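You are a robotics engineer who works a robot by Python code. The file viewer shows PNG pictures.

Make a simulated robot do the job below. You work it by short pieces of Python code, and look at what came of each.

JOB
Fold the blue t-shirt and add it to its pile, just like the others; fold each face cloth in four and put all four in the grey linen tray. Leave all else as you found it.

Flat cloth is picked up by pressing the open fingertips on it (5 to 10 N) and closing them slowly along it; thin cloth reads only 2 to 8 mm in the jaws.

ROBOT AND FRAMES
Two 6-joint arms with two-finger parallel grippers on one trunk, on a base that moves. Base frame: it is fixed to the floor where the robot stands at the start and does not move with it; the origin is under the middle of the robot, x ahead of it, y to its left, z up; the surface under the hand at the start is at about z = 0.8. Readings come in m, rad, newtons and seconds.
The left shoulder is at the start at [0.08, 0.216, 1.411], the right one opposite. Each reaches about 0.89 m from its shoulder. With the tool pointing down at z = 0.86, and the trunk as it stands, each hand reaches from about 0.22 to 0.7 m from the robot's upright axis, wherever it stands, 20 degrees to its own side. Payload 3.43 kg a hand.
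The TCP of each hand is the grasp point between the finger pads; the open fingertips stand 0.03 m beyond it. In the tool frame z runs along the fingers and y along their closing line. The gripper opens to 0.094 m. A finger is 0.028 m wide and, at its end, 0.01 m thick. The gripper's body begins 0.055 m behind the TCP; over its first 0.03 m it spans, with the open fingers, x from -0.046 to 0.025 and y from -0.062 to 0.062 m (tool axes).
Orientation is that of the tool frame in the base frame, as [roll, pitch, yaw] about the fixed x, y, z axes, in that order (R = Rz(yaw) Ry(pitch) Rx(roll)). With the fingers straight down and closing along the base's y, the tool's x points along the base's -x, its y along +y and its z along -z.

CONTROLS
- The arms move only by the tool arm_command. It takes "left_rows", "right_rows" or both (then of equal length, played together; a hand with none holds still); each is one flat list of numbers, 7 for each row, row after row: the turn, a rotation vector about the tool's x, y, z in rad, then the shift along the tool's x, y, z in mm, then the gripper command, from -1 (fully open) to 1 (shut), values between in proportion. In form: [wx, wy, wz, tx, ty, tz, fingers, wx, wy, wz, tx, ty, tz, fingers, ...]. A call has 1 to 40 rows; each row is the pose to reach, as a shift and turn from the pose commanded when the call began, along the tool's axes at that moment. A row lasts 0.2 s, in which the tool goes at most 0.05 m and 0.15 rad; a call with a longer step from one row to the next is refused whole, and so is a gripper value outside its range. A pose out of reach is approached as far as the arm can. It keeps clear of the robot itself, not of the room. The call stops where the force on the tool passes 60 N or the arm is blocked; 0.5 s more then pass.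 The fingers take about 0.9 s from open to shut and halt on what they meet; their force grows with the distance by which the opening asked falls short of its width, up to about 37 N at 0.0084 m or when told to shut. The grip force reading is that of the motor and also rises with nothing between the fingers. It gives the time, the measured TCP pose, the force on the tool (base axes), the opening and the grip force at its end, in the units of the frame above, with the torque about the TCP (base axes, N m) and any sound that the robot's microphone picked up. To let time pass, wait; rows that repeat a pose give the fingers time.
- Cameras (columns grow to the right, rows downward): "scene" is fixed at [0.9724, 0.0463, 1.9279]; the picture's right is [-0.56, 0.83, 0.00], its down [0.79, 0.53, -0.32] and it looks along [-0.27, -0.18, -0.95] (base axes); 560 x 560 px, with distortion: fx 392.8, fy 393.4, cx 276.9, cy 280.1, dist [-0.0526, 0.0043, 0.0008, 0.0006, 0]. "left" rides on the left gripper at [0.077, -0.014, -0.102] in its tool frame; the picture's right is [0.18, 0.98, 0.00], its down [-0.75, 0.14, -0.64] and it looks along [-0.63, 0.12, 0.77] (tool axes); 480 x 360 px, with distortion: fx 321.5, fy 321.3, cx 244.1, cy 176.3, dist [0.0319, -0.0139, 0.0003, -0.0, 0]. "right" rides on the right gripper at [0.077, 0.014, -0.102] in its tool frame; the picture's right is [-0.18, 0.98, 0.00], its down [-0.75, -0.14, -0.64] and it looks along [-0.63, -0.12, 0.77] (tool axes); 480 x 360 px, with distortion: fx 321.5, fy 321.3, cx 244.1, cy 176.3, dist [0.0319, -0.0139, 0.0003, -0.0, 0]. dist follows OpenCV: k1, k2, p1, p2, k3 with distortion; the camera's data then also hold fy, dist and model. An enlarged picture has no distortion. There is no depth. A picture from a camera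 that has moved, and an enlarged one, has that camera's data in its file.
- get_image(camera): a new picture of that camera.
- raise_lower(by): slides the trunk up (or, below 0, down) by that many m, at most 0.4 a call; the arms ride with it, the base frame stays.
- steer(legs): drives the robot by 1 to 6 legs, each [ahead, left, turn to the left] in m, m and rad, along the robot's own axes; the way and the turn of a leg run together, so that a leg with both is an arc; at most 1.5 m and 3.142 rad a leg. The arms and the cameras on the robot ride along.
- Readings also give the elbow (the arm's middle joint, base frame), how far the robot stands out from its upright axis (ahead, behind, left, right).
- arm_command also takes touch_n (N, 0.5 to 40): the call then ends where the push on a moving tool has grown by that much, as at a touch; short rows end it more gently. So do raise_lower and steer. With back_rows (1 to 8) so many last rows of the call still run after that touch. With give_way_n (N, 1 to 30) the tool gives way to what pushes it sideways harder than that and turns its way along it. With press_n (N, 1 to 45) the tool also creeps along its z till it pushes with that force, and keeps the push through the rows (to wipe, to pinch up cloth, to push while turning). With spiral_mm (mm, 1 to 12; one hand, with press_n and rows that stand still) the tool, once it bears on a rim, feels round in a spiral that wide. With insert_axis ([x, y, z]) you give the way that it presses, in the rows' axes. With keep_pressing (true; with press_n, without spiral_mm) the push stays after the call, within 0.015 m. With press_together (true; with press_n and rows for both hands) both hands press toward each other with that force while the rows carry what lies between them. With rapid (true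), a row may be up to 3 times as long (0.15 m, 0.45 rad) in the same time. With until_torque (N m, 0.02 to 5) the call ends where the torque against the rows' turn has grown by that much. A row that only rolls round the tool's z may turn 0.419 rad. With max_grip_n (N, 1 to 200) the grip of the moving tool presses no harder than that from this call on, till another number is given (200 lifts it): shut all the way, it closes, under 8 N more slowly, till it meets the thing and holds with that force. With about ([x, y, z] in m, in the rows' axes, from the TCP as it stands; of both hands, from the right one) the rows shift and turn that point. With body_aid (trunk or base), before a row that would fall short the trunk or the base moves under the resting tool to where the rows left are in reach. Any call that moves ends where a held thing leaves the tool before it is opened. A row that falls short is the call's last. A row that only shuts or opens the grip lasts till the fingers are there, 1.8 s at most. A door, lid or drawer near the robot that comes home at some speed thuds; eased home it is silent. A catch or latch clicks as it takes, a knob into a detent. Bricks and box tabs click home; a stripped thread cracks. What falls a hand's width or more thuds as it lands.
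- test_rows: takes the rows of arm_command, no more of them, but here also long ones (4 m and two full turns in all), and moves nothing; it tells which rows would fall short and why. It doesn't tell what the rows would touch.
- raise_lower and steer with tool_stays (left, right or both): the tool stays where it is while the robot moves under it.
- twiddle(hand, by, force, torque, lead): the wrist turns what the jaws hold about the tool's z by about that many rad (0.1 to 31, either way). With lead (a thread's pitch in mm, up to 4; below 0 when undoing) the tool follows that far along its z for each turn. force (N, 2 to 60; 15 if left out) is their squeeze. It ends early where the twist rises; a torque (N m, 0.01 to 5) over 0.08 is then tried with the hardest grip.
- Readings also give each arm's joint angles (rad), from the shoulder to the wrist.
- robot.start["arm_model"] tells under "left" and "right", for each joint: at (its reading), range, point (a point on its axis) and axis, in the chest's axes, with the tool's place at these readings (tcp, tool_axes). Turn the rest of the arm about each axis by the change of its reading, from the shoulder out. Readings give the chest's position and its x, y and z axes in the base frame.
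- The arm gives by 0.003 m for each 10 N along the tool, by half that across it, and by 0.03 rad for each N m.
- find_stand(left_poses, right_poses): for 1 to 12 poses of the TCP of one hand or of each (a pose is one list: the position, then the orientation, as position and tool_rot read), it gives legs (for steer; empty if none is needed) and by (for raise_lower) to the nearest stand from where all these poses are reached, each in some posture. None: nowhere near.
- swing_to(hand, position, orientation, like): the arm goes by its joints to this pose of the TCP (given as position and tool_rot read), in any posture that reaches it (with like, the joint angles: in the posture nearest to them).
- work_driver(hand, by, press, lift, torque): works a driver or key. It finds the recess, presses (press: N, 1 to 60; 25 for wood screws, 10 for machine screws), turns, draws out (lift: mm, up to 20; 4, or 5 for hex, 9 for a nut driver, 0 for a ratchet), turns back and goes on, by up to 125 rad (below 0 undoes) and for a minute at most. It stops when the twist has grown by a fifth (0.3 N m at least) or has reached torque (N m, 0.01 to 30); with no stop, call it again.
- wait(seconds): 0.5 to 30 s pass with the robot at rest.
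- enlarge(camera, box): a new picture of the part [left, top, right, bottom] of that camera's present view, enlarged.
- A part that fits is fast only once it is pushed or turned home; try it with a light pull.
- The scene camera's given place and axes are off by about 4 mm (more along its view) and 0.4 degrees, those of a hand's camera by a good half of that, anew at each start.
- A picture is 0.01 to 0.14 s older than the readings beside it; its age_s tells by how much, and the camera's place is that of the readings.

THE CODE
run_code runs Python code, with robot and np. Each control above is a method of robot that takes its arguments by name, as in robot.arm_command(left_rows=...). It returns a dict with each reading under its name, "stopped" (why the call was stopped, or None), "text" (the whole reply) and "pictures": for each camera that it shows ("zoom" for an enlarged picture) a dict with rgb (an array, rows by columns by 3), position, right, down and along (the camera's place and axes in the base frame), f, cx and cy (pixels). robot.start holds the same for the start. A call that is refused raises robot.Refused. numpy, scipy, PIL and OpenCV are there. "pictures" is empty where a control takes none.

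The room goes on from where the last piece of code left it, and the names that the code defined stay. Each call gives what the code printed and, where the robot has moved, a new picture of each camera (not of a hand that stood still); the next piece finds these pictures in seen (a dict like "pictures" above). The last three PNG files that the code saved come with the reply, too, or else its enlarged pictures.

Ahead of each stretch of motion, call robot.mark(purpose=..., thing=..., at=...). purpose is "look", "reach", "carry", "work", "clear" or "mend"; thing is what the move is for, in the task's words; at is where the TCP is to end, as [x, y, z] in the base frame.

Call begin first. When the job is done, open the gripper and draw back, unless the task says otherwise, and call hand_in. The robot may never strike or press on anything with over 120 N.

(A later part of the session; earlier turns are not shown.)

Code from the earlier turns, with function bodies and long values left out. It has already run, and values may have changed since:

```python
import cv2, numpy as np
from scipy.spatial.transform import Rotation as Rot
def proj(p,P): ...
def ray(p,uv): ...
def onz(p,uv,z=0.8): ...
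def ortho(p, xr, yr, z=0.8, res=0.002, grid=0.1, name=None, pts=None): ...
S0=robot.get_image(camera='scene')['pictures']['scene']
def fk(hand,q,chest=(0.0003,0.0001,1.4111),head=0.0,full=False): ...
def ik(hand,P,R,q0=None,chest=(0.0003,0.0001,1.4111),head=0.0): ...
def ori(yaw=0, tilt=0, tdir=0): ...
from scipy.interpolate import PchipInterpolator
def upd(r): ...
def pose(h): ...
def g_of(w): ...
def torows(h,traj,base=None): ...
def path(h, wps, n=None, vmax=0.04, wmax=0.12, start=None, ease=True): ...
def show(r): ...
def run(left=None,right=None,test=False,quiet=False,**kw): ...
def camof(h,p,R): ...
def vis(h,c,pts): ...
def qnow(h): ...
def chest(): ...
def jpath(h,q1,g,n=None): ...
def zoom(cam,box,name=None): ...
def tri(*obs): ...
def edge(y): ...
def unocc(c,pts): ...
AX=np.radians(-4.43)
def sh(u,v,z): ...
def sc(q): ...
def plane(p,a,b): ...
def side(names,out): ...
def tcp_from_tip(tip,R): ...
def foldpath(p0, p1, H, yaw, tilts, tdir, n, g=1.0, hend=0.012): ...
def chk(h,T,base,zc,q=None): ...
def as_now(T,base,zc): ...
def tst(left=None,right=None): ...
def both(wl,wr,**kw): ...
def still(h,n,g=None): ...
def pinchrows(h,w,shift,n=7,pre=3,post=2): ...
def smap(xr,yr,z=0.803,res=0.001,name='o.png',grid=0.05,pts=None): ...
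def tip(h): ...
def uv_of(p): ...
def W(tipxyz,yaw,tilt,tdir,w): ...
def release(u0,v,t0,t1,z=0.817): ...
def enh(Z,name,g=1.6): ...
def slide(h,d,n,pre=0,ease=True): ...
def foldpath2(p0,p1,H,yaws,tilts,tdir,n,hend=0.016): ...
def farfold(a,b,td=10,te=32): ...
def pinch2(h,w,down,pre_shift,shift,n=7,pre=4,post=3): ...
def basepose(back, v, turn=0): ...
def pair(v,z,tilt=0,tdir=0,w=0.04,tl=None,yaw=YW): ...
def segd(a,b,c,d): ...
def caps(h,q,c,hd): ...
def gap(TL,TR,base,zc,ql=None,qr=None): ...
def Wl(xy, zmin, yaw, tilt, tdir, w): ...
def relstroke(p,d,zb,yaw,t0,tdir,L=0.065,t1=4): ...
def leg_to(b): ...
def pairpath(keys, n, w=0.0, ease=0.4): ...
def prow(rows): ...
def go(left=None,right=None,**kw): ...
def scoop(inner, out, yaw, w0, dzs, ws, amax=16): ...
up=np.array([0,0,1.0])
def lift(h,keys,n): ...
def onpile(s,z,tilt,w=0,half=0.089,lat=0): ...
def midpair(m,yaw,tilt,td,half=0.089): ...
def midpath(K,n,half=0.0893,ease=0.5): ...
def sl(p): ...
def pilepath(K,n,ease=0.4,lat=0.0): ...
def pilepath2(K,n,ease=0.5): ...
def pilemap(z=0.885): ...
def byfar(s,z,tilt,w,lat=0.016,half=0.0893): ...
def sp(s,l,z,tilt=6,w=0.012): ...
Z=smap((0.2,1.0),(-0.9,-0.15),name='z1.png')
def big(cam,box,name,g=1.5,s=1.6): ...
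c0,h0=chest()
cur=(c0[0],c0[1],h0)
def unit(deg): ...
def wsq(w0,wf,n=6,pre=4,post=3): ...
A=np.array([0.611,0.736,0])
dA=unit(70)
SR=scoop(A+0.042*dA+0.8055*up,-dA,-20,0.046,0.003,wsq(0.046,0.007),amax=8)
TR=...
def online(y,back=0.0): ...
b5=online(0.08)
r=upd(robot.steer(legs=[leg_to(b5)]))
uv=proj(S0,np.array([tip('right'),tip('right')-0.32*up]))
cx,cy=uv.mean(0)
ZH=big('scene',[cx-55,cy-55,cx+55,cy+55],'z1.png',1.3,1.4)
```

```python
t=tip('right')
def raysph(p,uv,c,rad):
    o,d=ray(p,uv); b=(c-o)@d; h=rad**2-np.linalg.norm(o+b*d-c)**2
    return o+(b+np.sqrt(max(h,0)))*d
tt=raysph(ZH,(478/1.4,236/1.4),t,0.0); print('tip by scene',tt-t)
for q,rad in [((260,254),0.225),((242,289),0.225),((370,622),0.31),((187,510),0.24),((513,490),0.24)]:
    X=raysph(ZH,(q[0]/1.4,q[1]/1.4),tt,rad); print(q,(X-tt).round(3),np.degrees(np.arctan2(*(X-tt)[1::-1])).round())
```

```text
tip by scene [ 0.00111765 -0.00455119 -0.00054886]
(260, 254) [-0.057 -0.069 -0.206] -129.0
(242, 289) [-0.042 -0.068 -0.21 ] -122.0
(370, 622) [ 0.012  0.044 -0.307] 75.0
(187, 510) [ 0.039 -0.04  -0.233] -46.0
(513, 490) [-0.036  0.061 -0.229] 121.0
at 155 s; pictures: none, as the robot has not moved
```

```python
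c0,h0=chest(); cur=(c0[0],c0[1],h0)
TR=path('right',[W((0.52,0.11,1.135),-60,46,5,0),W((0.50,0.16,1.115),-98,44,0,0),W((0.545,0.135,1.06),-102,36,-5,0),W((0.64,0.08,0.965),-105,26,-10,0),W((0.72,0.035,0.885),-108,20,-15,0),W((0.765,0.01,0.84),-110,18,-15,0)],vmax=0.03,wmax=0.125)
print(len(TR),gap([pose('left')+(0,)]*len(TR),TR,cur,c0[2]).min())
robot.mark(purpose='work',thing='pink face cloth',at=[float(x) for x in TR[-1][0]])
r=go(None,TR)
Z=smap((0.4,0.85),(-0.12,0.33),res=0.0006); enh(Z,'z1.png',1.3)
```

```text
31 0.057
NOT RUN: right hand would fall short: row 7, 8, 9, 10, 11, 12, 13, 14, 15, 16, 17, 18 (row 7: the arm would meet the robot's body; short by 0.003 m and 0.035 rad; another posture of the arm reaches the last pose; with body_aid the robot looks for a place from which the rows are in reach)
Traceback (most recent call last):
  File "code79", line 6, in <module>
    r=go(None,TR)
  File "code48", line 4, in go
    if not t.startswith('every'): print('NOT RUN:',t); raise SystemExit
                                                       ^^^^^^^^^^^^^^^^
SystemExit
at 155 s; pictures: scene
```

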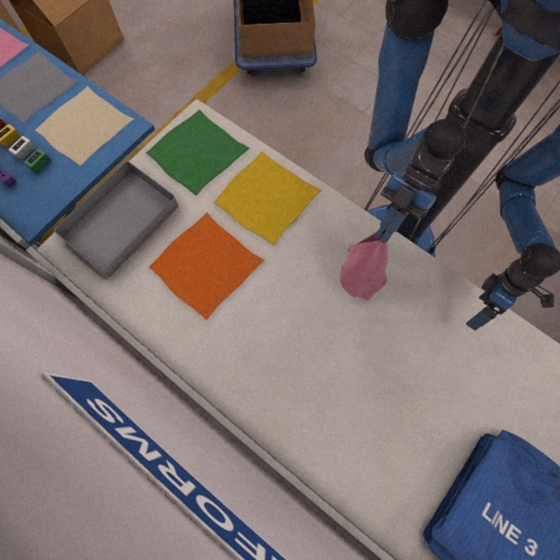

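```python
TR=path('right',[W((0.54,0.07,1.135),-60,46,12,0),W((0.525,0.09,1.115),-98,44,20,0),W((0.565,0.067,1.06),-102,36,15,0),W((0.655,0.015,0.965),-105,26,8,0),W((0.735,-0.03,0.885),-108,20,0,0),W((0.78,-0.056,0.84),-110,18,-5,0)],vmax=0.032,wmax=0.13)
print(len(TR),gap([pose('left')+(0,)]*len(TR),TR,cur,c0[2]).min())
robot.mark(purpose='work',thing='pink face cloth',at=[float(x) for x in TR[-1][0]])
r=go(None,TR)
Z=smap((0.4,0.85),(-0.17,0.28),res=0.0006); enh(Z,'z1.png',1.3)
```

```text
31 0.15
NOT RUN: right hand would fall short: row 6, 7, 8, 9, 10, 11, 12, 13, 14, 15 (row 6: joint 3, 5 at its end (1 is at the shoulder); short by 0.003 m and 0.087 rad; another posture of the arm reaches the last pose; with body_aid the robot looks for a place from which the rows are in reach)
Traceback (most recent call last):
  File "code80", line 5, in <module>
    r=go(None,TR)
  File "code48", line 4, in go
    if not t.startswith('every'): print('NOT RUN:',t); raise SystemExit
                                                       ^^^^^^^^^^^^^^^^
SystemExit
at 155 s; pictures: scene
```

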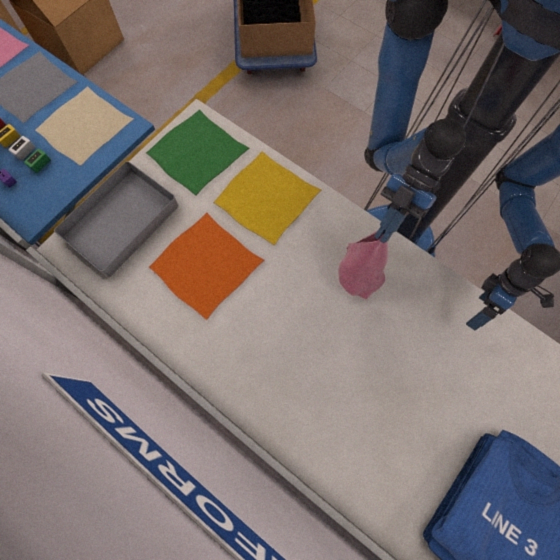

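```python
TR=path('right',[W((0.565,0.07,1.135),-60,45,8,0),W((0.57,0.09,1.112),-98,42,12,0),W((0.61,0.067,1.058),-102,35,10,0),W((0.695,0.017,0.963),-105,27,5,0),W((0.773,-0.028,0.885),-108,23,0,0),W((0.815,-0.053,0.84),-110,22,-3,0)],vmax=0.032,wmax=0.13)
print(len(TR),chk('right',TR,cur,c0[2]))
robot.mark(purpose='work',thing='pink face cloth',at=[float(x) for x in TR[-1][0]])
r=go(None,TR)
Z=smap((0.42,0.87),(-0.17,0.28),res=0.0006); enh(Z,'z1.png',1.3)
```

```text
30 {'err': np.float64(0.0), 'elbow_z': np.float64(1.037), 'qmin': array([-0.85,  0.15,  1.02, -0.59, -2.  ,  0.6 ]), 'qmax': array([-0.24,  0.54,  2.55, -0.09, -1.19,  2.23])}
{'time': 162.4, 'stopped': None, 'left_position': [0.4714, 0.35, 0.9727], 'left_tool_rot': [2.84, -0.026, 1.498], 'left_wrist_force': [3.0, -1.5, -2.5], 'left_finger_gap': 0.0939, 'left_elbow': [0.132, 0.257, 1.042], 'right_position': [0.8047, -0.0534, 0.868], 'right_tool_rot': [2.772, -0.112, 1.244], 'right_wrist_force': [0.7, 0.9, 0.0], 'right_finger_gap': 0.0041, 'right_elbow': [0.415, -0.103, 1.099]}
at 162 s; pictures: scene, right, o.png, z1.png
```

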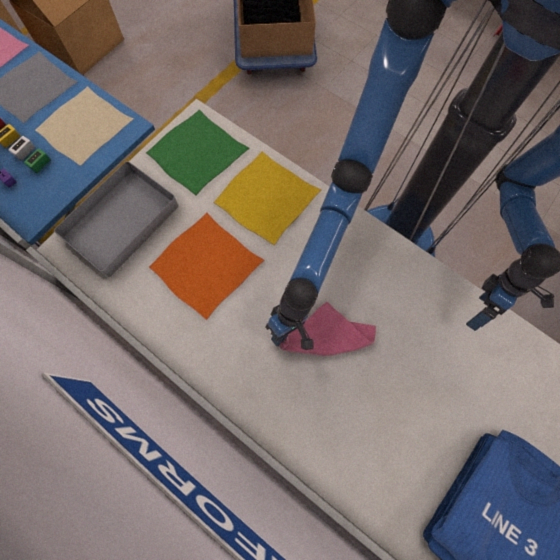

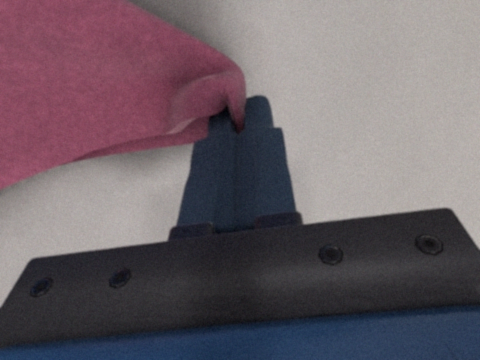

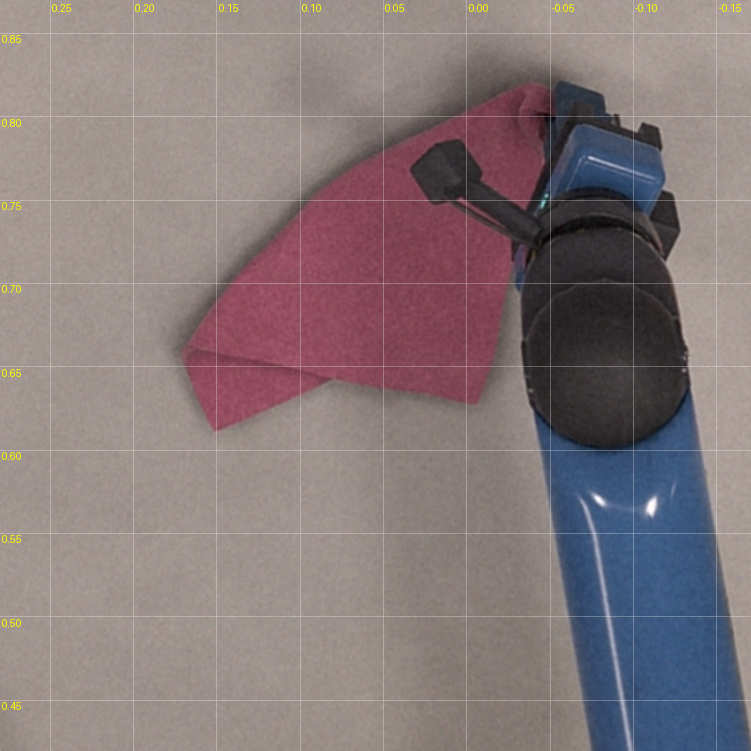

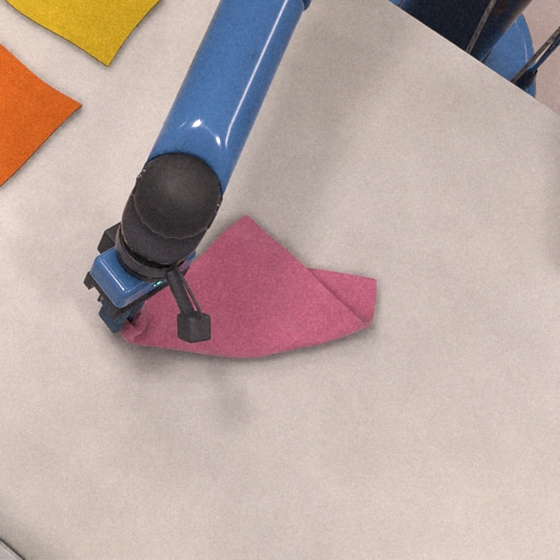

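```python
Pc=np.array([0.629,-0.003,0]); dP=unit(34)
SL=scoop(Pc+0.042*dP+0.8065*up,-dP,-56,0.046,0.003,wsq(0.046,0.007),amax=8)
tr=tip('right')
TL,TR=both([W((0.57,0.16,0.915),-75,8,0,0.06),(SL[0][0]+0.045*up,SL[0][1],SL[0][2])],[W(tr+[0,-0.002,0.002],-100,38,52,0)])
# let the right hand finish its lean early
TR=path('right',[W(tr+[0,-0.002,0.002],-100,38,52,0)],n=8); TR+=[TR[-1]]*(len(TL)-len(TR))
print(len(TL),gap(TL,TR,cur,c0[2]).min(),gap(SL,[TR[-1]]*len(SL),cur,c0[2]).min(),chk('left',SL,cur,c0[2]))
robot.mark(purpose='reach',thing='pink face cloth',at=[float(x) for x in SL[0][0]])
r=go(TL,TR)
LP=seen_l=robot.get_image(camera='left')['pictures']['left']; big('left',[90,0,410,240],'z1.png',1.6,1.6)
ortho(LP,(0.58,0.76),(-0.08,0.1),z=0.806,res=0.0004,grid=0.02,name='o.png')
```

```text
13 0.061 0.056 {'err': np.float64(0.0), 'elbow_z': np.float64(1.073), 'qmin': array([-0.56,  0.41,  1.16, -0.13, -1.56, -0.35]), 'qmax': array([-0.55,  0.41,  1.17, -0.06, -1.53, -0.34])}
{'time': 166.1, 'stopped': None, 'left_position': [0.644, 0.0072, 0.88], 'left_tool_rot': [3.082, 0.0, 2.164], 'left_wrist_force': [0.0, -3.0, -0.5], 'left_finger_gap': 0.0459, 'left_elbow': [0.374, 0.187, 1.071], 'right_position': [0.804, -0.0706, 0.8658], 'right_tool_rot': [2.791, -0.578, 1.501], 'right_wrist_force': [0.4, -1.4, -2.9], 'right_finger_gap': 0.0041, 'right_elbow': [0.414, -0.152, 1.096]}
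at 166 s; pictures: scene, right, left, z1.png, o.png
```

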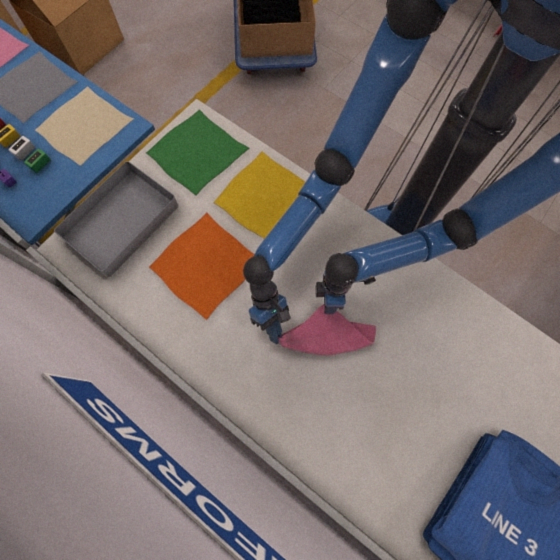

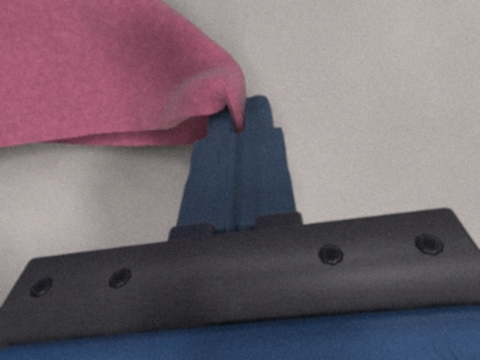

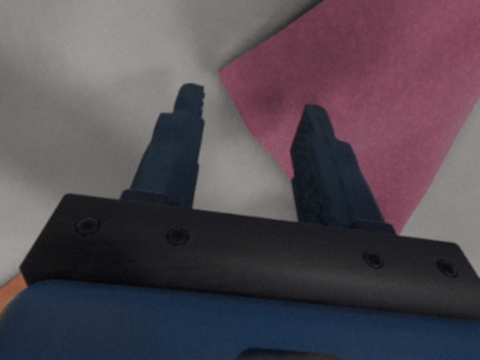

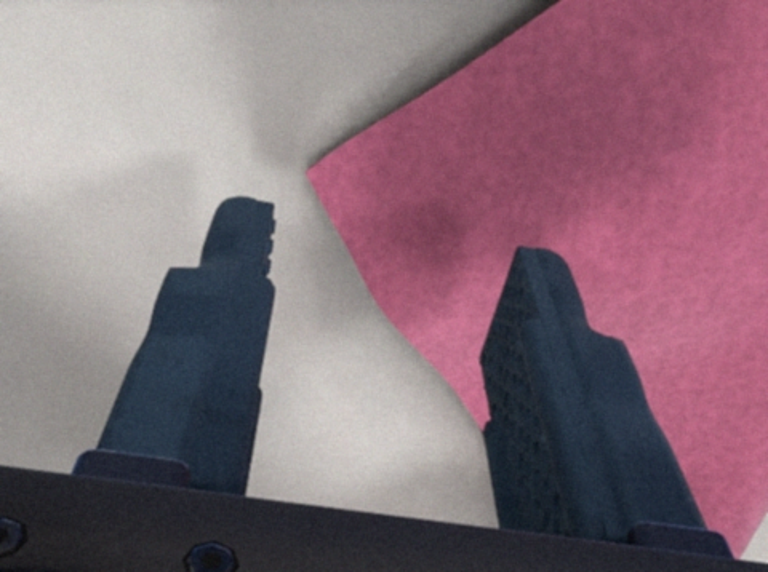

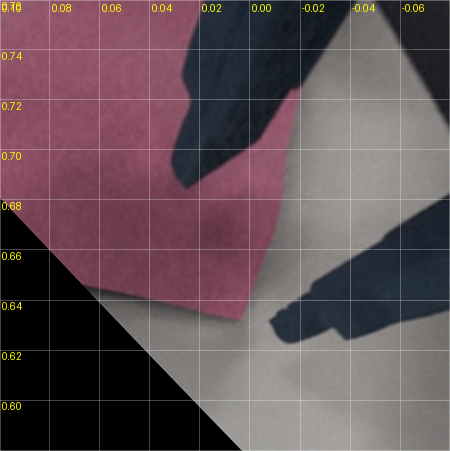

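```python
Pc=np.array([0.632,0.003,0]); dP=unit(32)
SL=scoop(Pc+0.042*dP+0.8055*up,-dP,-58,0.046,0.003,wsq(0.046,0.007,pre=3),amax=8)
TL=path('left',[(SL[0][0]+0.02*up,SL[0][1],SL[0][2]),(SL[0][0]+0.003*up,SL[0][1],SL[0][2])],vmax=0.025)
r=go(TL,None,quiet=True)
robot.mark(purpose='work',thing='pink face cloth',at=[float(x) for x in SL[-1][0]])
r=go(SL,None,press_n=8); print(r['left_gripper_force'],tip('left'),tip('right'))
big('left',[90,0,410,240],'z1.png',1.6,1.3);
```

```text
{'time': 170.2, 'stopped': None, 'left_position': [0.6606, 0.0203, 0.8369], 'left_tool_rot': [3.004, 0.005, 2.128], 'left_wrist_force': [-1.6, -2.0, 7.5], 'left_finger_gap': 0.0042, 'left_elbow': [0.376, 0.189, 1.072], 'right_position': [0.8033, -0.0704, 0.8666], 'right_tool_rot': [2.789, -0.578, 1.501], 'right_wrist_force': [0.5, -1.9, -3.0], 'right_finger_gap': 0.0041, 'right_elbow': [0.414, -0.152, 1.097]}
37.1 [0.66417093 0.02234984 0.8071839 ] [ 0.81470749 -0.05577779  0.84301907]
at 170 s; pictures: scene, left, z1.png
```

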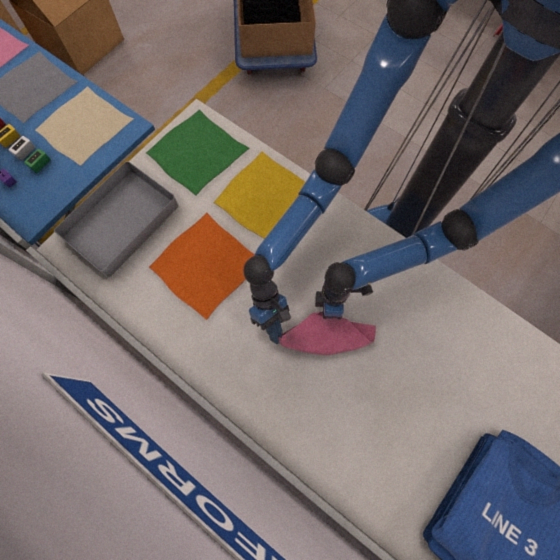

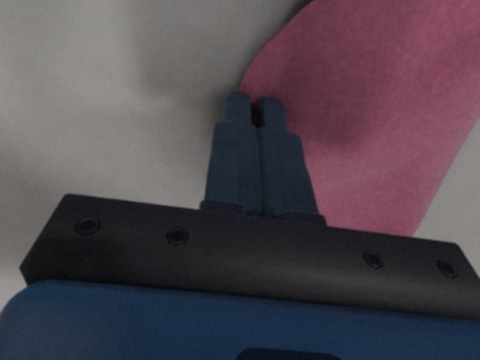

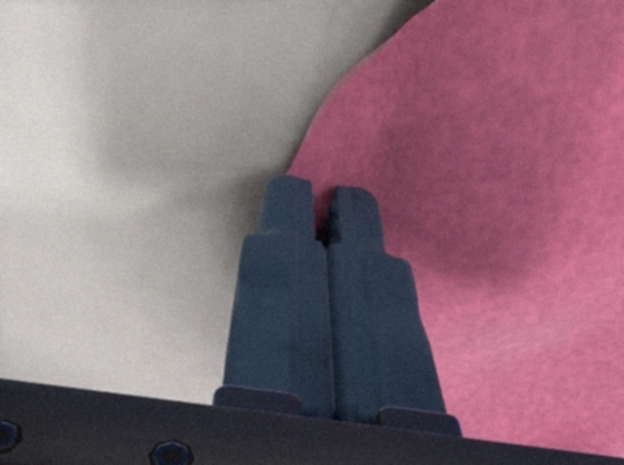

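```python
def two(K,n,ease=0.5):
    # K rows: mx,my,zl,zr,az(L->R),dist,yawL,tiltL,tdL,yawR,tiltR,tdR
    K=np.array(K,float); d=np.maximum(np.linalg.norm(np.diff(K[:,:3],axis=0),axis=1),np.abs(np.diff(K[:,4]))*0.003); s=np.r_[0,np.cumsum(np.maximum(d,0.005))]
    u=np.arange(1,n+1)/n; u=np.clip(u-ease*np.sin(2*np.pi*u)/(2*np.pi),0,1); A=[];B=[]
    for k in PchipInterpolator(s/s[-1],K)(u):
        d=unit(k[4])*k[5]/2; A.append(W(np.array([k[0],k[1],k[2]])-d,k[6],k[7],k[8],0)); B.append(W(np.array([k[0],k[1],k[3]])+d,k[9],k[10],k[11],0))
    return A,B
K=[[0.7394,-0.0167,0.807,0.843,-27.4,0.1696,-58,8,32,-100,38,52],
   [0.735,0.0,0.89,0.90,-42,0.172,-72,12,15,-92,34,42],
   [0.735,0.03,0.99,0.99,-75,0.18,-105,22,0,-72,30,15],
   [0.74,0.06,1.06,1.06,-94.4,0.186,-125,28,-5,-60,28,0]]
TL,TR=two(K,16); print(gap(TL,TR,cur,c0[2]).min())
robot.mark(purpose='work',thing='pink face cloth',at=[float(x) for x in TL[-1][0]])
r=go(TL,TR)
uv=proj(S0,np.array([0.74,0.06,0.95])); big('scene',[uv[0]-70,uv[1]-70,uv[0]+70,uv[1]+70],'z1.png',1.3,1.4);
```

```text
0.038
Traceback (most recent call last):
  File "code84", line 15, in <module>
    r=go(TL,TR)
  File "code48", line 5, in go
    return run(left,right,**kw)
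  File "code4", line 41, in run
    r=upd(robot.arm_command(**a,**kw))
          ~~~~~~~~~~~~~~~~~^^^^^^^^^^
Refused: row 9 steps farther than a row can; nothing moved
at 170 s; pictures: scene
```

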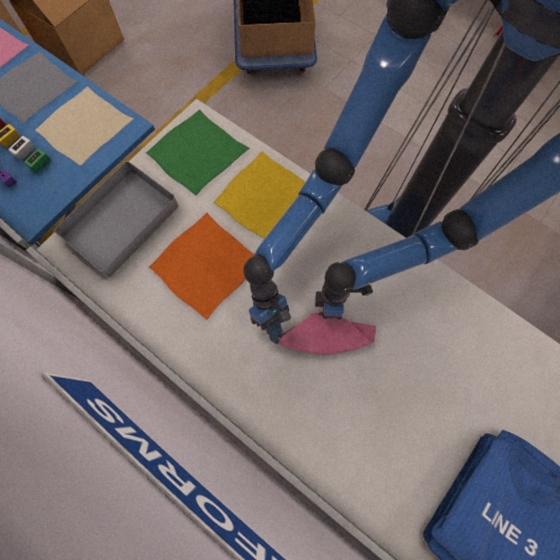

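```python
def stepok(h,T):
    p,R=pose(h); P=np.array([p]+[t[0] for t in T]); Rs=Rot.from_matrix([R]+[t[1] for t in T])
    return np.linalg.norm(np.diff(P,axis=0),axis=1).max()<0.049 and (Rs[1:]*Rs[:-1].inv()).magnitude().max()<0.147
for n in range(16,40):
    TL,TR=two(K,n)
    if stepok('left',TL) and stepok('right',TR): break
print(n); r=go(TL,TR)
uv=proj(S0,np.array([0.74,0.06,0.95])); big('scene',[uv[0]-70,uv[1]-70,uv[0]+70,uv[1]+70],'z1.png',1.3,1.4);
```

```text
17
{'time': 174.0, 'stopped': None, 'left_position': [0.7336, 0.1548, 1.083], 'left_tool_rot': [2.716, -0.237, 1.016], 'left_wrist_force': [1.1, -2.3, -1.2], 'left_finger_gap': 0.0041, 'left_elbow': [0.396, 0.238, 1.07], 'right_position': [0.7198, -0.0314, 1.0855], 'right_tool_rot': [2.714, 0.234, 2.042], 'right_wrist_force': [2.8, -0.4, -1.6], 'right_finger_gap': 0.0041, 'right_elbow': [0.376, -0.095, 1.075]}
at 174 s; pictures: scene, right, left, z1.png
```

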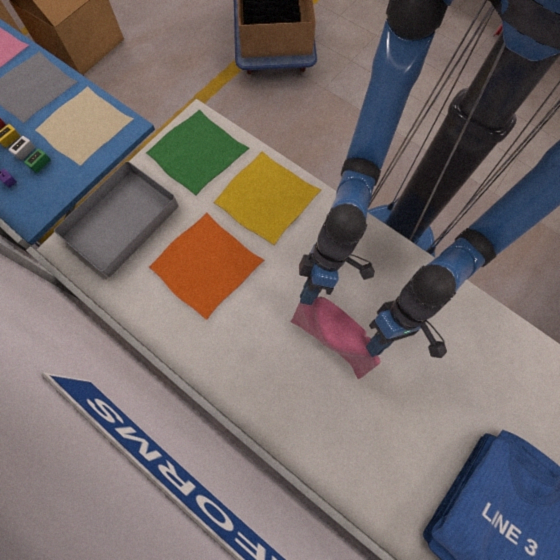

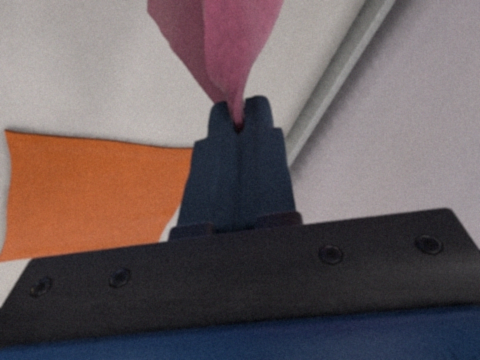

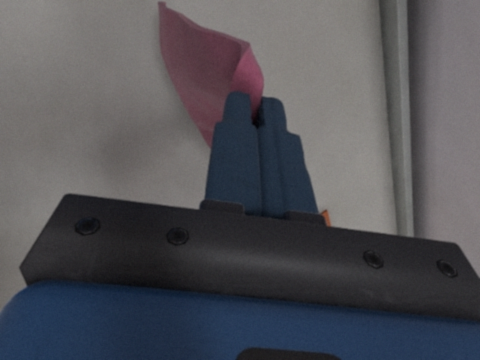

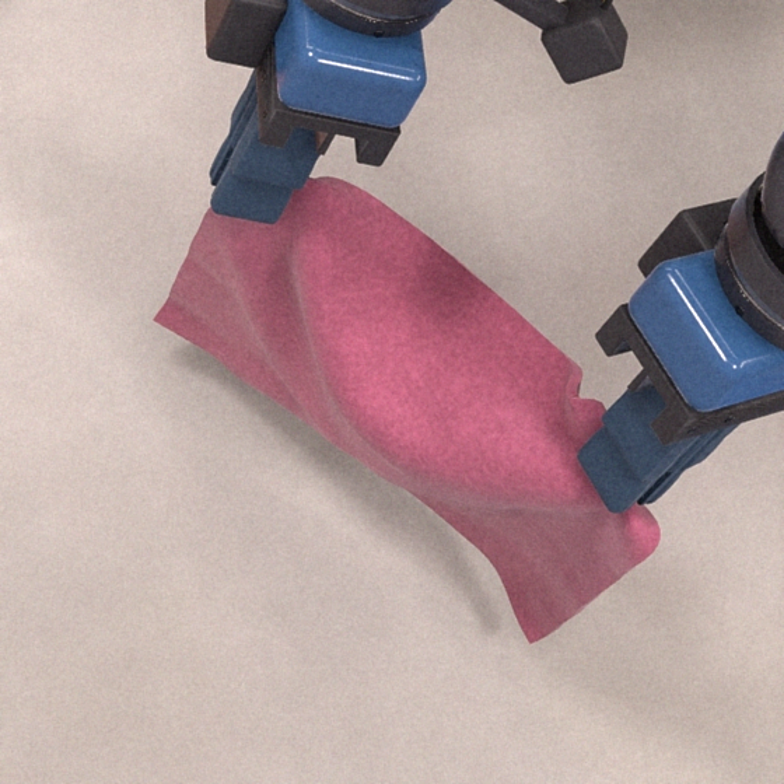

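```python
def two_auto(K,n0=8):
    for n in range(n0,41):
        TL,TR=two(K,n)
        if stepok('left',TL) and stepok('right',TR): return TL,TR
def mid(x,y0=0.06,x0=0.74): return y0-(x-x0)*0.0775
K=[[0.74,0.06,1.06,1.06,-94.4,0.186,-125,28,-5,-60,28,0]]+[[x,mid(x),z,z,-94.4,d,yl,t,-5,yr,t,0] for x,z,d,yl,yr,t in 
   [(0.728,1.025,0.192,-127,-58,26),(0.675,0.975,0.195,-130,-56,22),(0.585,0.895,0.196,-134,-53,15),(0.515,0.84,0.196,-137,-51,9),(0.485,0.816,0.196,-138,-50,6)]]
TL,TR=two_auto(K,17); print(gap(TL,TR,cur,c0[2]).min())
r=go(TL,TR)
Z=smap((0.4,0.8),(-0.12,0.28),res=0.0006); enh(Z,'z1.png',1.3)
```

```text
0.051
{'time': 180.2, 'stopped': None, 'left_position': [0.4901, 0.1784, 0.8456], 'left_tool_rot': [3.065, -0.072, 0.731], 'left_wrist_force': [0.2, -1.6, -0.2], 'left_finger_gap': 0.0041, 'left_elbow': [0.179, 0.314, 1.031], 'right_position': [0.4742, -0.0198, 0.8454], 'right_tool_rot': [3.063, 0.072, 2.271], 'right_wrist_force': [1.2, -0.9, 0.2], 'right_finger_gap': 0.0041, 'right_elbow': [0.165, -0.156, 1.028]}
at 180 s; pictures: scene, right, left, o.png, z1.png
```

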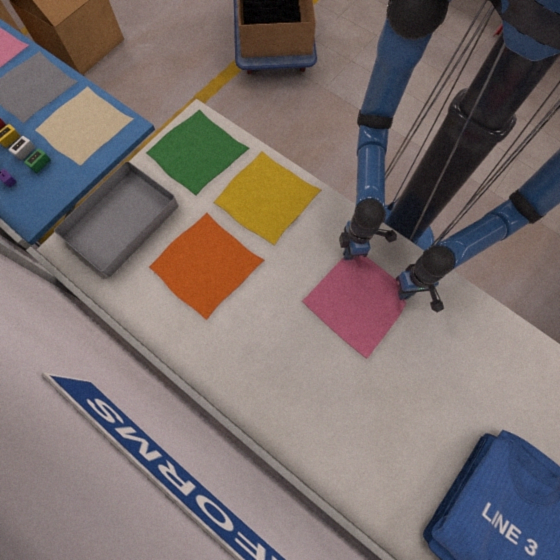

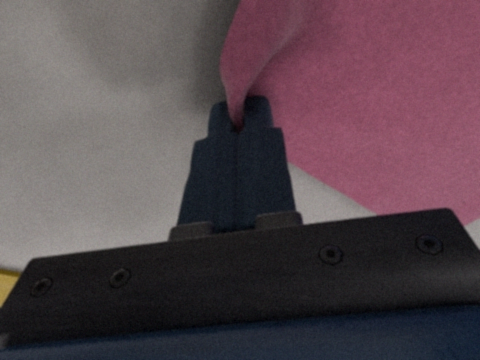

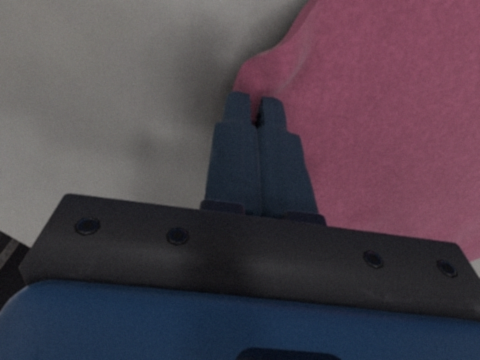

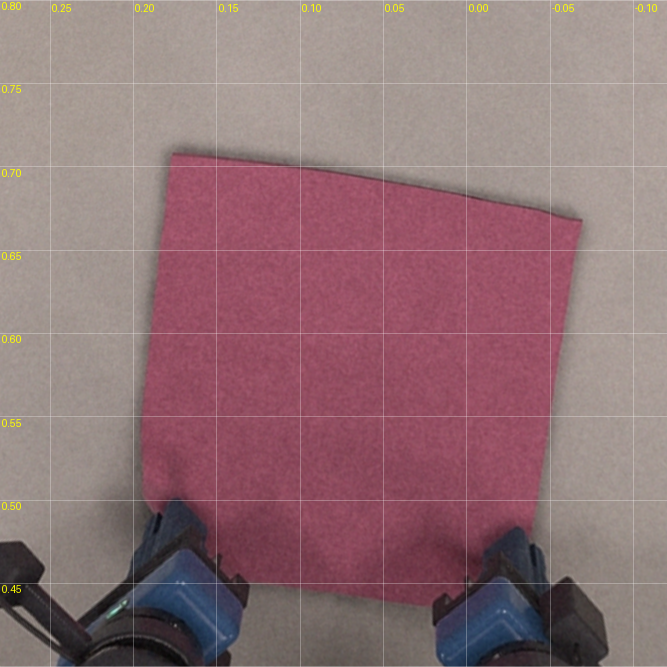

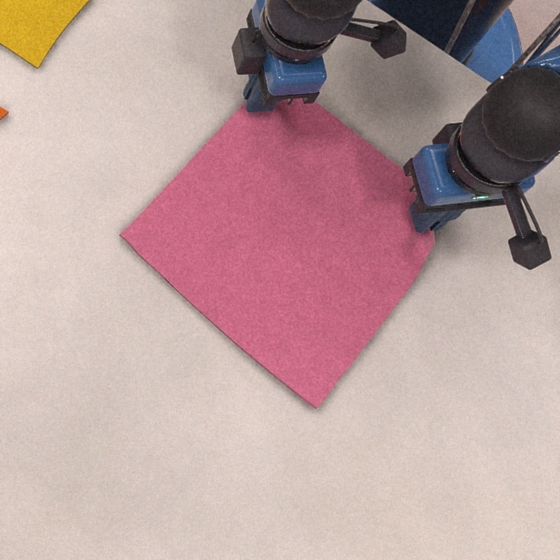

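```python
OFF=np.array([0.004,0.010,0])
e1=unit(-9.2); e2=unit(80.8); FLc=np.array([0.708,0.177,0])+OFF; FRc=np.array([0.668,-0.069,0])+OFF
tl=FLc-0.031*e1-0.035*e2+0.808*up; tr=FRc-0.046*e1+0.017*e2+0.808*up
def arc(h,p1,H,yaws,tilts,tdir,n,zend=0.012):
    p0=tip(h); out=[]
    for i in range(1,n+1):
        s=i/n; s=s-0.3*np.sin(2*np.pi*s)/(2*np.pi); x=s-0.35*np.sin(2*np.pi*s)/(2*np.pi)
        f=lambda a: float(PchipInterpolator(np.linspace(0,1,len(a)),a)(s))
        t=p0+(np.array(p1)+zend*up-p0)*x; t[2]+=H*np.sin(np.pi*s); out.append(W(t,f(yaws),f(tilts),tdir,0))
    return out
TL=arc('left',tl,0.07,[-138,-80],[6,10,3,-10,-20],-9,15); TR=arc('right',tr,0.066,[-50,-120],[6,10,3,-10,-20],-9,15)
print(gap(TL,TR,cur,c0[2]).min(),stepok('left',TL),stepok('right',TR))
robot.mark(purpose='work',thing='pink face cloth',at=[float(x) for x in TL[-1][0]])
r=go(TL,TR)
Z=smap((0.45,0.8),(-0.12,0.28),res=0.0006); big('left',[90,0,410,240],'z1.png',1.6,1.3); big('right',[90,0,410,240],'z2.png',1.6,1.3);
```

```text
0.042 True True
{'time': 183.7, 'stopped': None, 'left_position': [0.6857, 0.1563, 0.8484], 'left_tool_rot': [-2.813, -0.112, 1.724], 'left_wrist_force': [0.4, -1.6, 1.6], 'left_finger_gap': 0.0041, 'left_elbow': [0.453, 0.229, 1.108], 'right_position': [0.6396, -0.0373, 0.8487], 'right_tool_rot': [-2.819, 0.12, 1.065], 'right_wrist_force': [2.1, -0.5, 0.3], 'right_finger_gap': 0.0041, 'right_elbow': [0.396, -0.105, 1.086]}
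at 184 s; pictures: scene, right, left, o.png, z1.png, z2.png
```

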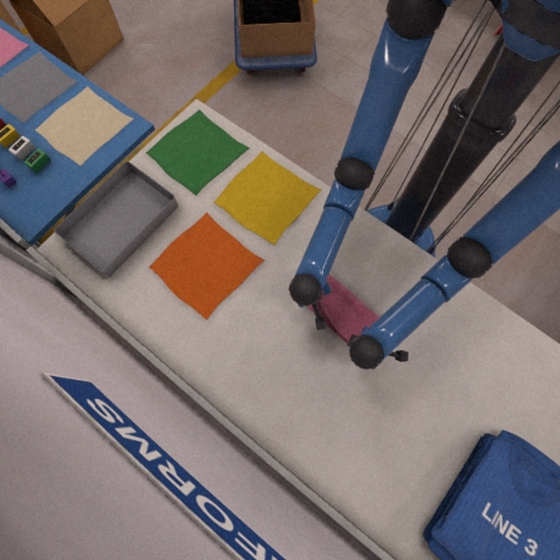

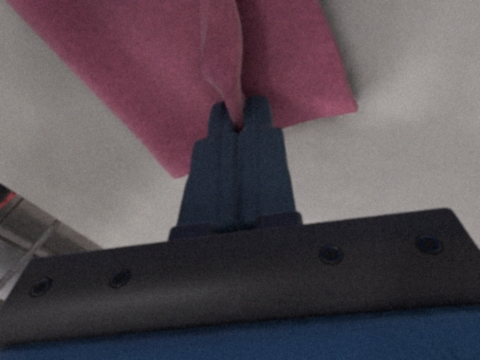

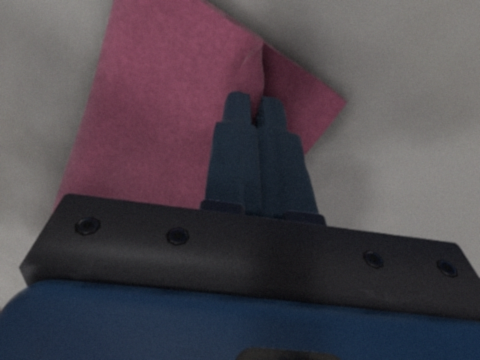

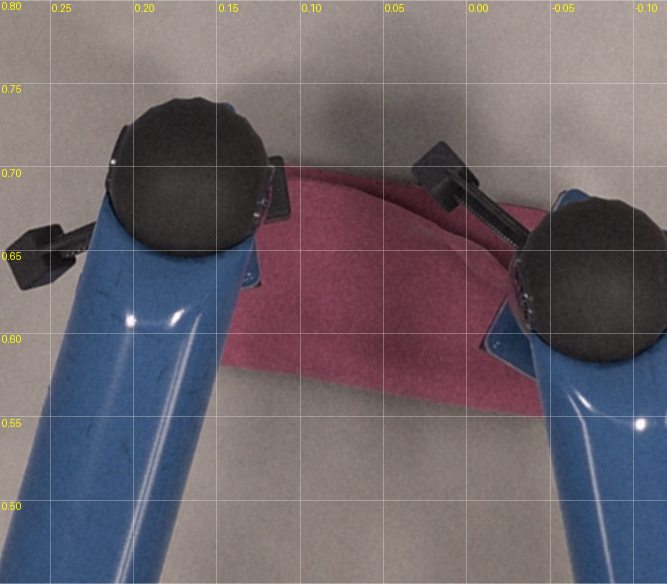

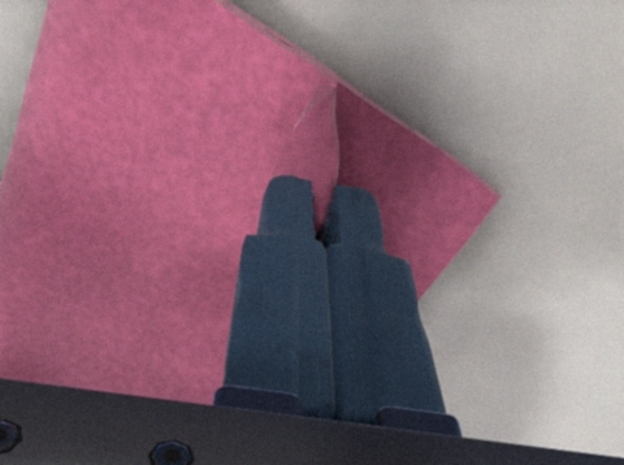

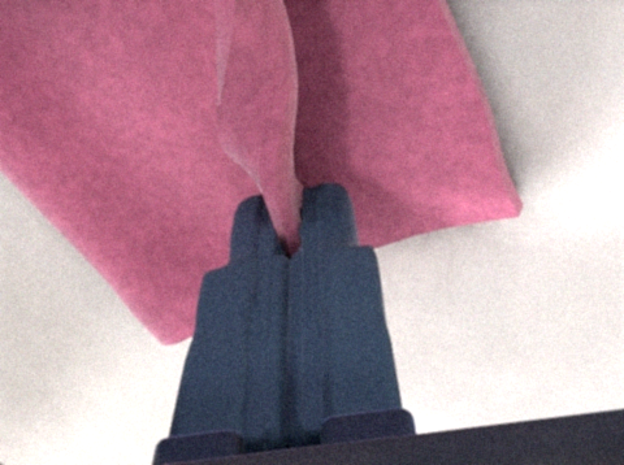

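```python
def rel2(h,d,yaw,t0,tdir,zb,L=0.04):
    p=tip(h); d=np.array(d); T=[]
    for s,w,dz,f in [(0.005,0.014,0.002,0.85),(0.012,0.028,0.001,0.6),(0.02,0.028,0,0.3),(0.02+(L-0.02)*0.5,0.028,0,0.05),(L,0.028,0,0),(L+0.006,0.028,0.016,0)]:
        T.append(Wl(p+d*s,zb+dz,yaw,t0*f,tdir,w))
    return T
TL=rel2('left',unit(15),-80,-20,-9,0.8115,0.045); TR=rel2('right',unit(-25),-120,-20,-9,0.8115,0.05)
hov=W(FRc-0.06*e1+0.02*e2+0.875*up,-9,0,0,0.046)
b=path('right',[W(tip('right')+[0.025,-0.03,0.055],-90,0,0,0.035),hov],start=TR[-1],wmax=0.135)
a=path('left',[W(tip('left')+[0.0,0.04,0.07],-85,3,0,0.035),W((0.56,0.27,0.92),-94,10,0,0.046)],start=TL[-1],n=len(b))
TL+=a;TR+=b; print(len(TL),stepok('left',TL),stepok('right',TR),gap(TL,TR,cur,c0[2]).min())
robot.mark(purpose='clear',thing='pink face cloth',at=[float(x) for x in hov[0]])
r=go(TL,TR)
Z=smap((0.45,0.8),(-0.12,0.28),res=0.0006); big('right',[90,0,450,270],'z2.png',1.5,1.5);
```

```text
24 True True 0.061
{'time': 189.1, 'stopped': None, 'left_position': [0.5548, 0.2693, 0.949], 'left_tool_rot': [2.974, -0.007, 1.508], 'left_wrist_force': [1.5, -2.5, -0.3], 'left_finger_gap': 0.0458, 'left_elbow': [0.227, 0.29, 1.026], 'right_position': [0.6163, -0.0293, 0.9046], 'right_tool_rot': [-3.138, -0.002, 2.981], 'right_wrist_force': [1.9, -0.6, 0.7], 'right_finger_gap': 0.0468, 'right_elbow': [0.314, -0.109, 1.046]}
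at 189 s; pictures: scene, right, left, o.png, z2.png
```

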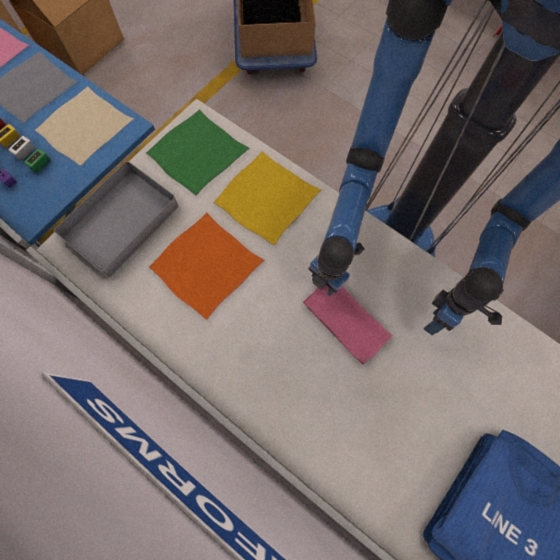

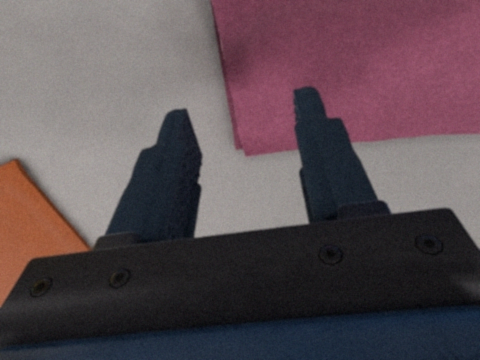

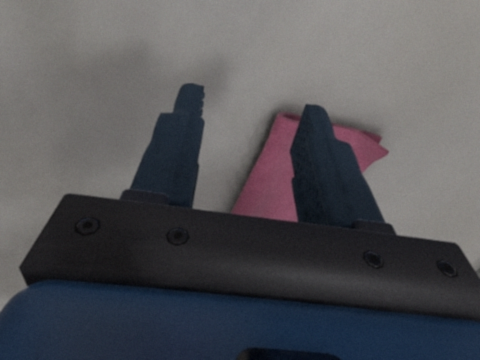

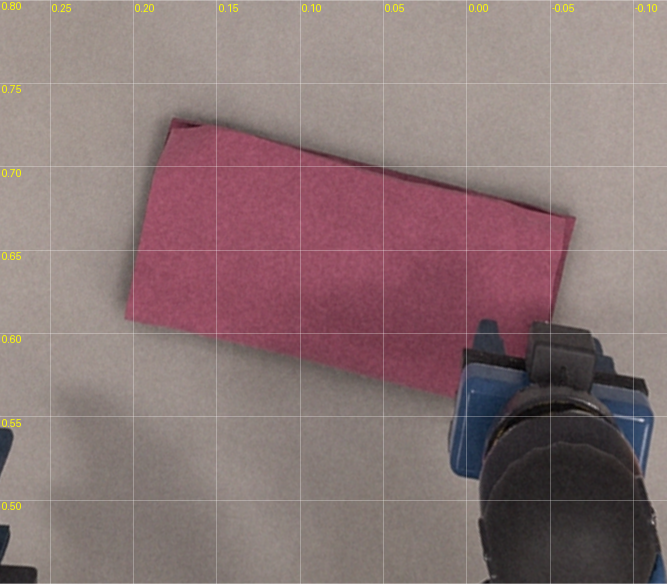

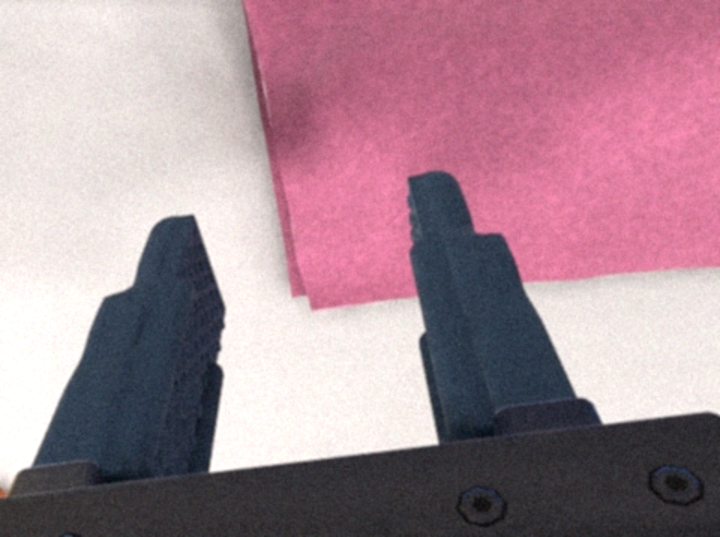

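```python
RR=seen['right']; print([onz(RR,q,0.806)[:2].round(4) for q in [(236,151),(246,154),(209,2),(475,133)]])
c1=onz(RR,(237,151),0.805); c2=onz(RR,(209,2),0.805); dd=(c2-c1)/np.linalg.norm(c2-c1); print(np.degrees(np.arctan2(dd[1],dd[0])), c1[:2]-np.array([0.67,-0.065]))
e1=unit(-13); e2=unit(77)
E=c1-0.061*e1; E[2]=0
def corner_grab(h,E,inward,yaw,depth=0.045,w0=0.05,dz=0.005,ztop=0.808,wf=0.009,amax=10):
    S=scoop(E+depth*inward+ztop*up,-inward,yaw,w0,dz,wsq(w0,wf,pre=3),amax=amax)
    T=path(h,[(S[0][0]+0.025*up,S[0][1],S[0][2]),(S[0][0]+0.003*up,S[0][1],S[0][2])],vmax=0.03)
    return T,S
T,S=corner_grab('right',E,e2,-13)
robot.mark(purpose='reach',thing='pink face cloth',at=[float(x) for x in S[0][0]])
r=go(None,T,quiet=True)
robot.mark(purpose='work',thing='pink face cloth',at=[float(x) for x in S[-1][0]])
r=go(None,S,press_n=8); print(r['right_gripper_force'],tip('right'))
big('right',[90,0,450,270],'z2.png',1.5,1.3);
```

```text
[array([ 0.6745, -0.0574]), array([ 0.6798, -0.0512]), array([ 0.5748, -0.0355]), array([0.7182, 0.1102])]
168.0558073475379 [0.0054549  0.00804787]
{'time': 193.1, 'stopped': None, 'left_position': [0.5539, 0.2691, 0.9495], 'left_tool_rot': [2.972, -0.007, 1.508], 'left_wrist_force': [2.7, -2.5, -0.5], 'left_finger_gap': 0.0458, 'left_elbow': [0.227, 0.29, 1.026], 'right_position': [0.6241, -0.0097, 0.834], 'right_tool_rot': [2.965, 0.005, 2.915], 'right_wrist_force': [0.7, -2.5, 6.7], 'right_finger_gap': 0.0083, 'right_elbow': [0.304, -0.116, 1.042]}
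34.7 [ 0.62542791 -0.00459761  0.80446693]
at 193 s; pictures: scene, right, z2.png
```

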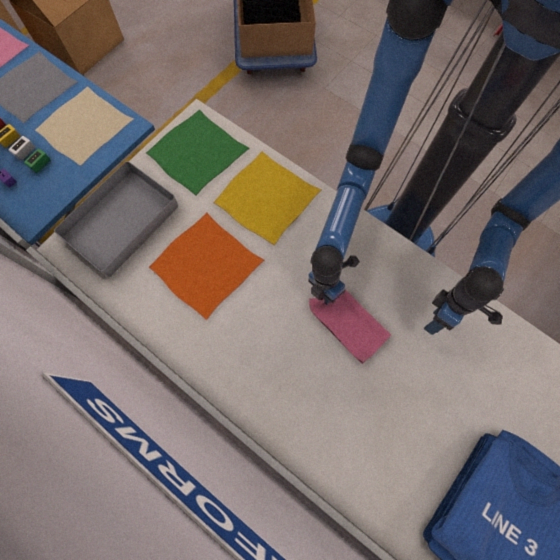

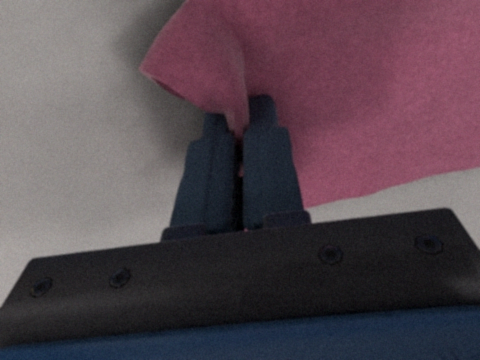

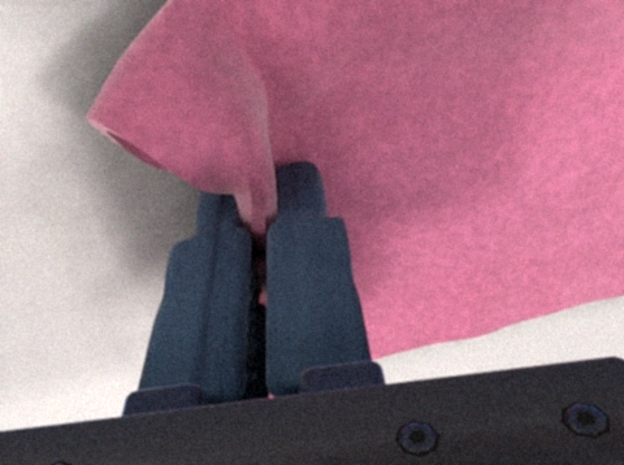

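```python
ML=np.array([0.673,0.1995,0]); tgt=ML-0.046*e2+0.812*up
TR=arc('right',tgt,0.06,[-13,-13],[10,10,0,-16,-30],77,14,zend=0.012)
TL=path('left',[W((0.52,0.36,0.92),-94,10,0,0.046)],n=6); TL+=[TL[-1]]*8
print(gap(TL,TR,cur,c0[2]).min(),stepok('right',TR))
robot.mark(purpose='work',thing='pink face cloth',at=[float(x) for x in TR[-1][0]])
r=go(TL,TR)
Z=smap((0.5,0.8),(-0.02,0.28),res=0.0005); big('right',[60,0,420,270],'z2.png',1.5,1.3);
```

```text
0.081 True
NOT RUN: right hand would fall short: row 12, 13, 14 (row 12: the arm is stretched; short by 0.01 m and 0.035 rad; the last pose is in reach with the trunk moved by -0.15 m; with body_aid the robot looks for a place from which the rows are in reach)
Traceback (most recent call last):
  File "code90", line 7, in <module>
    r=go(TL,TR)
  File "code48", line 4, in go
    if not t.startswith('every'): print('NOT RUN:',t); raise SystemExit
                                                       ^^^^^^^^^^^^^^^^
SystemExit
at 193 s; pictures: scene
```

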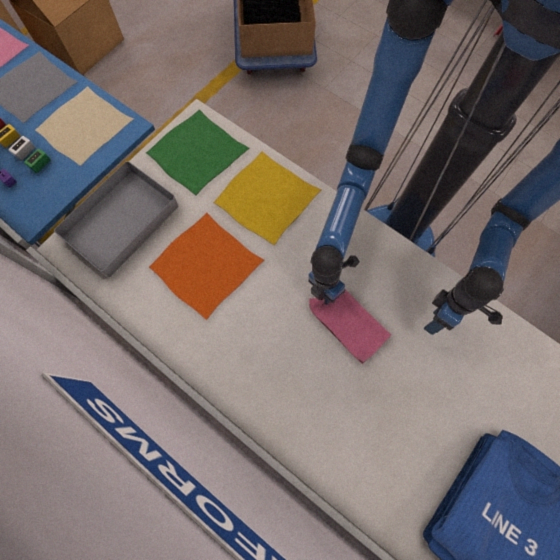

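```python
TR=arc('right',tgt,0.06,[-13,-13],[10,10,3,-6,-13],77,13,zend=0.012)
g=gap([pose('left')+(0,)]*len(TR),TR,cur,c0[2]).min(); print(g)
r=go(None,TR) if g>0.025 else go(TL[:13],TR)
Z=smap((0.5,0.8),(-0.02,0.28),res=0.0005); big('right',[60,0,420,270],'z2.png',1.5,1.3); big('left',[200,60,440,240],'z1.png',1.5,1.3);
```

```text
0.013
{'time': 196.3, 'stopped': None, 'left_position': [0.5152, 0.3602, 0.9497], 'left_tool_rot': [2.965, -0.01, 1.499], 'left_wrist_force': [0.4, -3.0, 0.2], 'left_finger_gap': 0.0458, 'left_elbow': [0.196, 0.28, 1.028], 'right_position': [0.6635, 0.1624, 0.8501], 'right_tool_rot': [-2.923, -0.002, 2.916], 'right_wrist_force': [1.5, -1.7, 0.4], 'right_finger_gap': 0.0076, 'right_elbow': [0.435, 0.032, 1.171]}
at 196 s; pictures: scene, right, left, o.png, z2.png, z1.png
```

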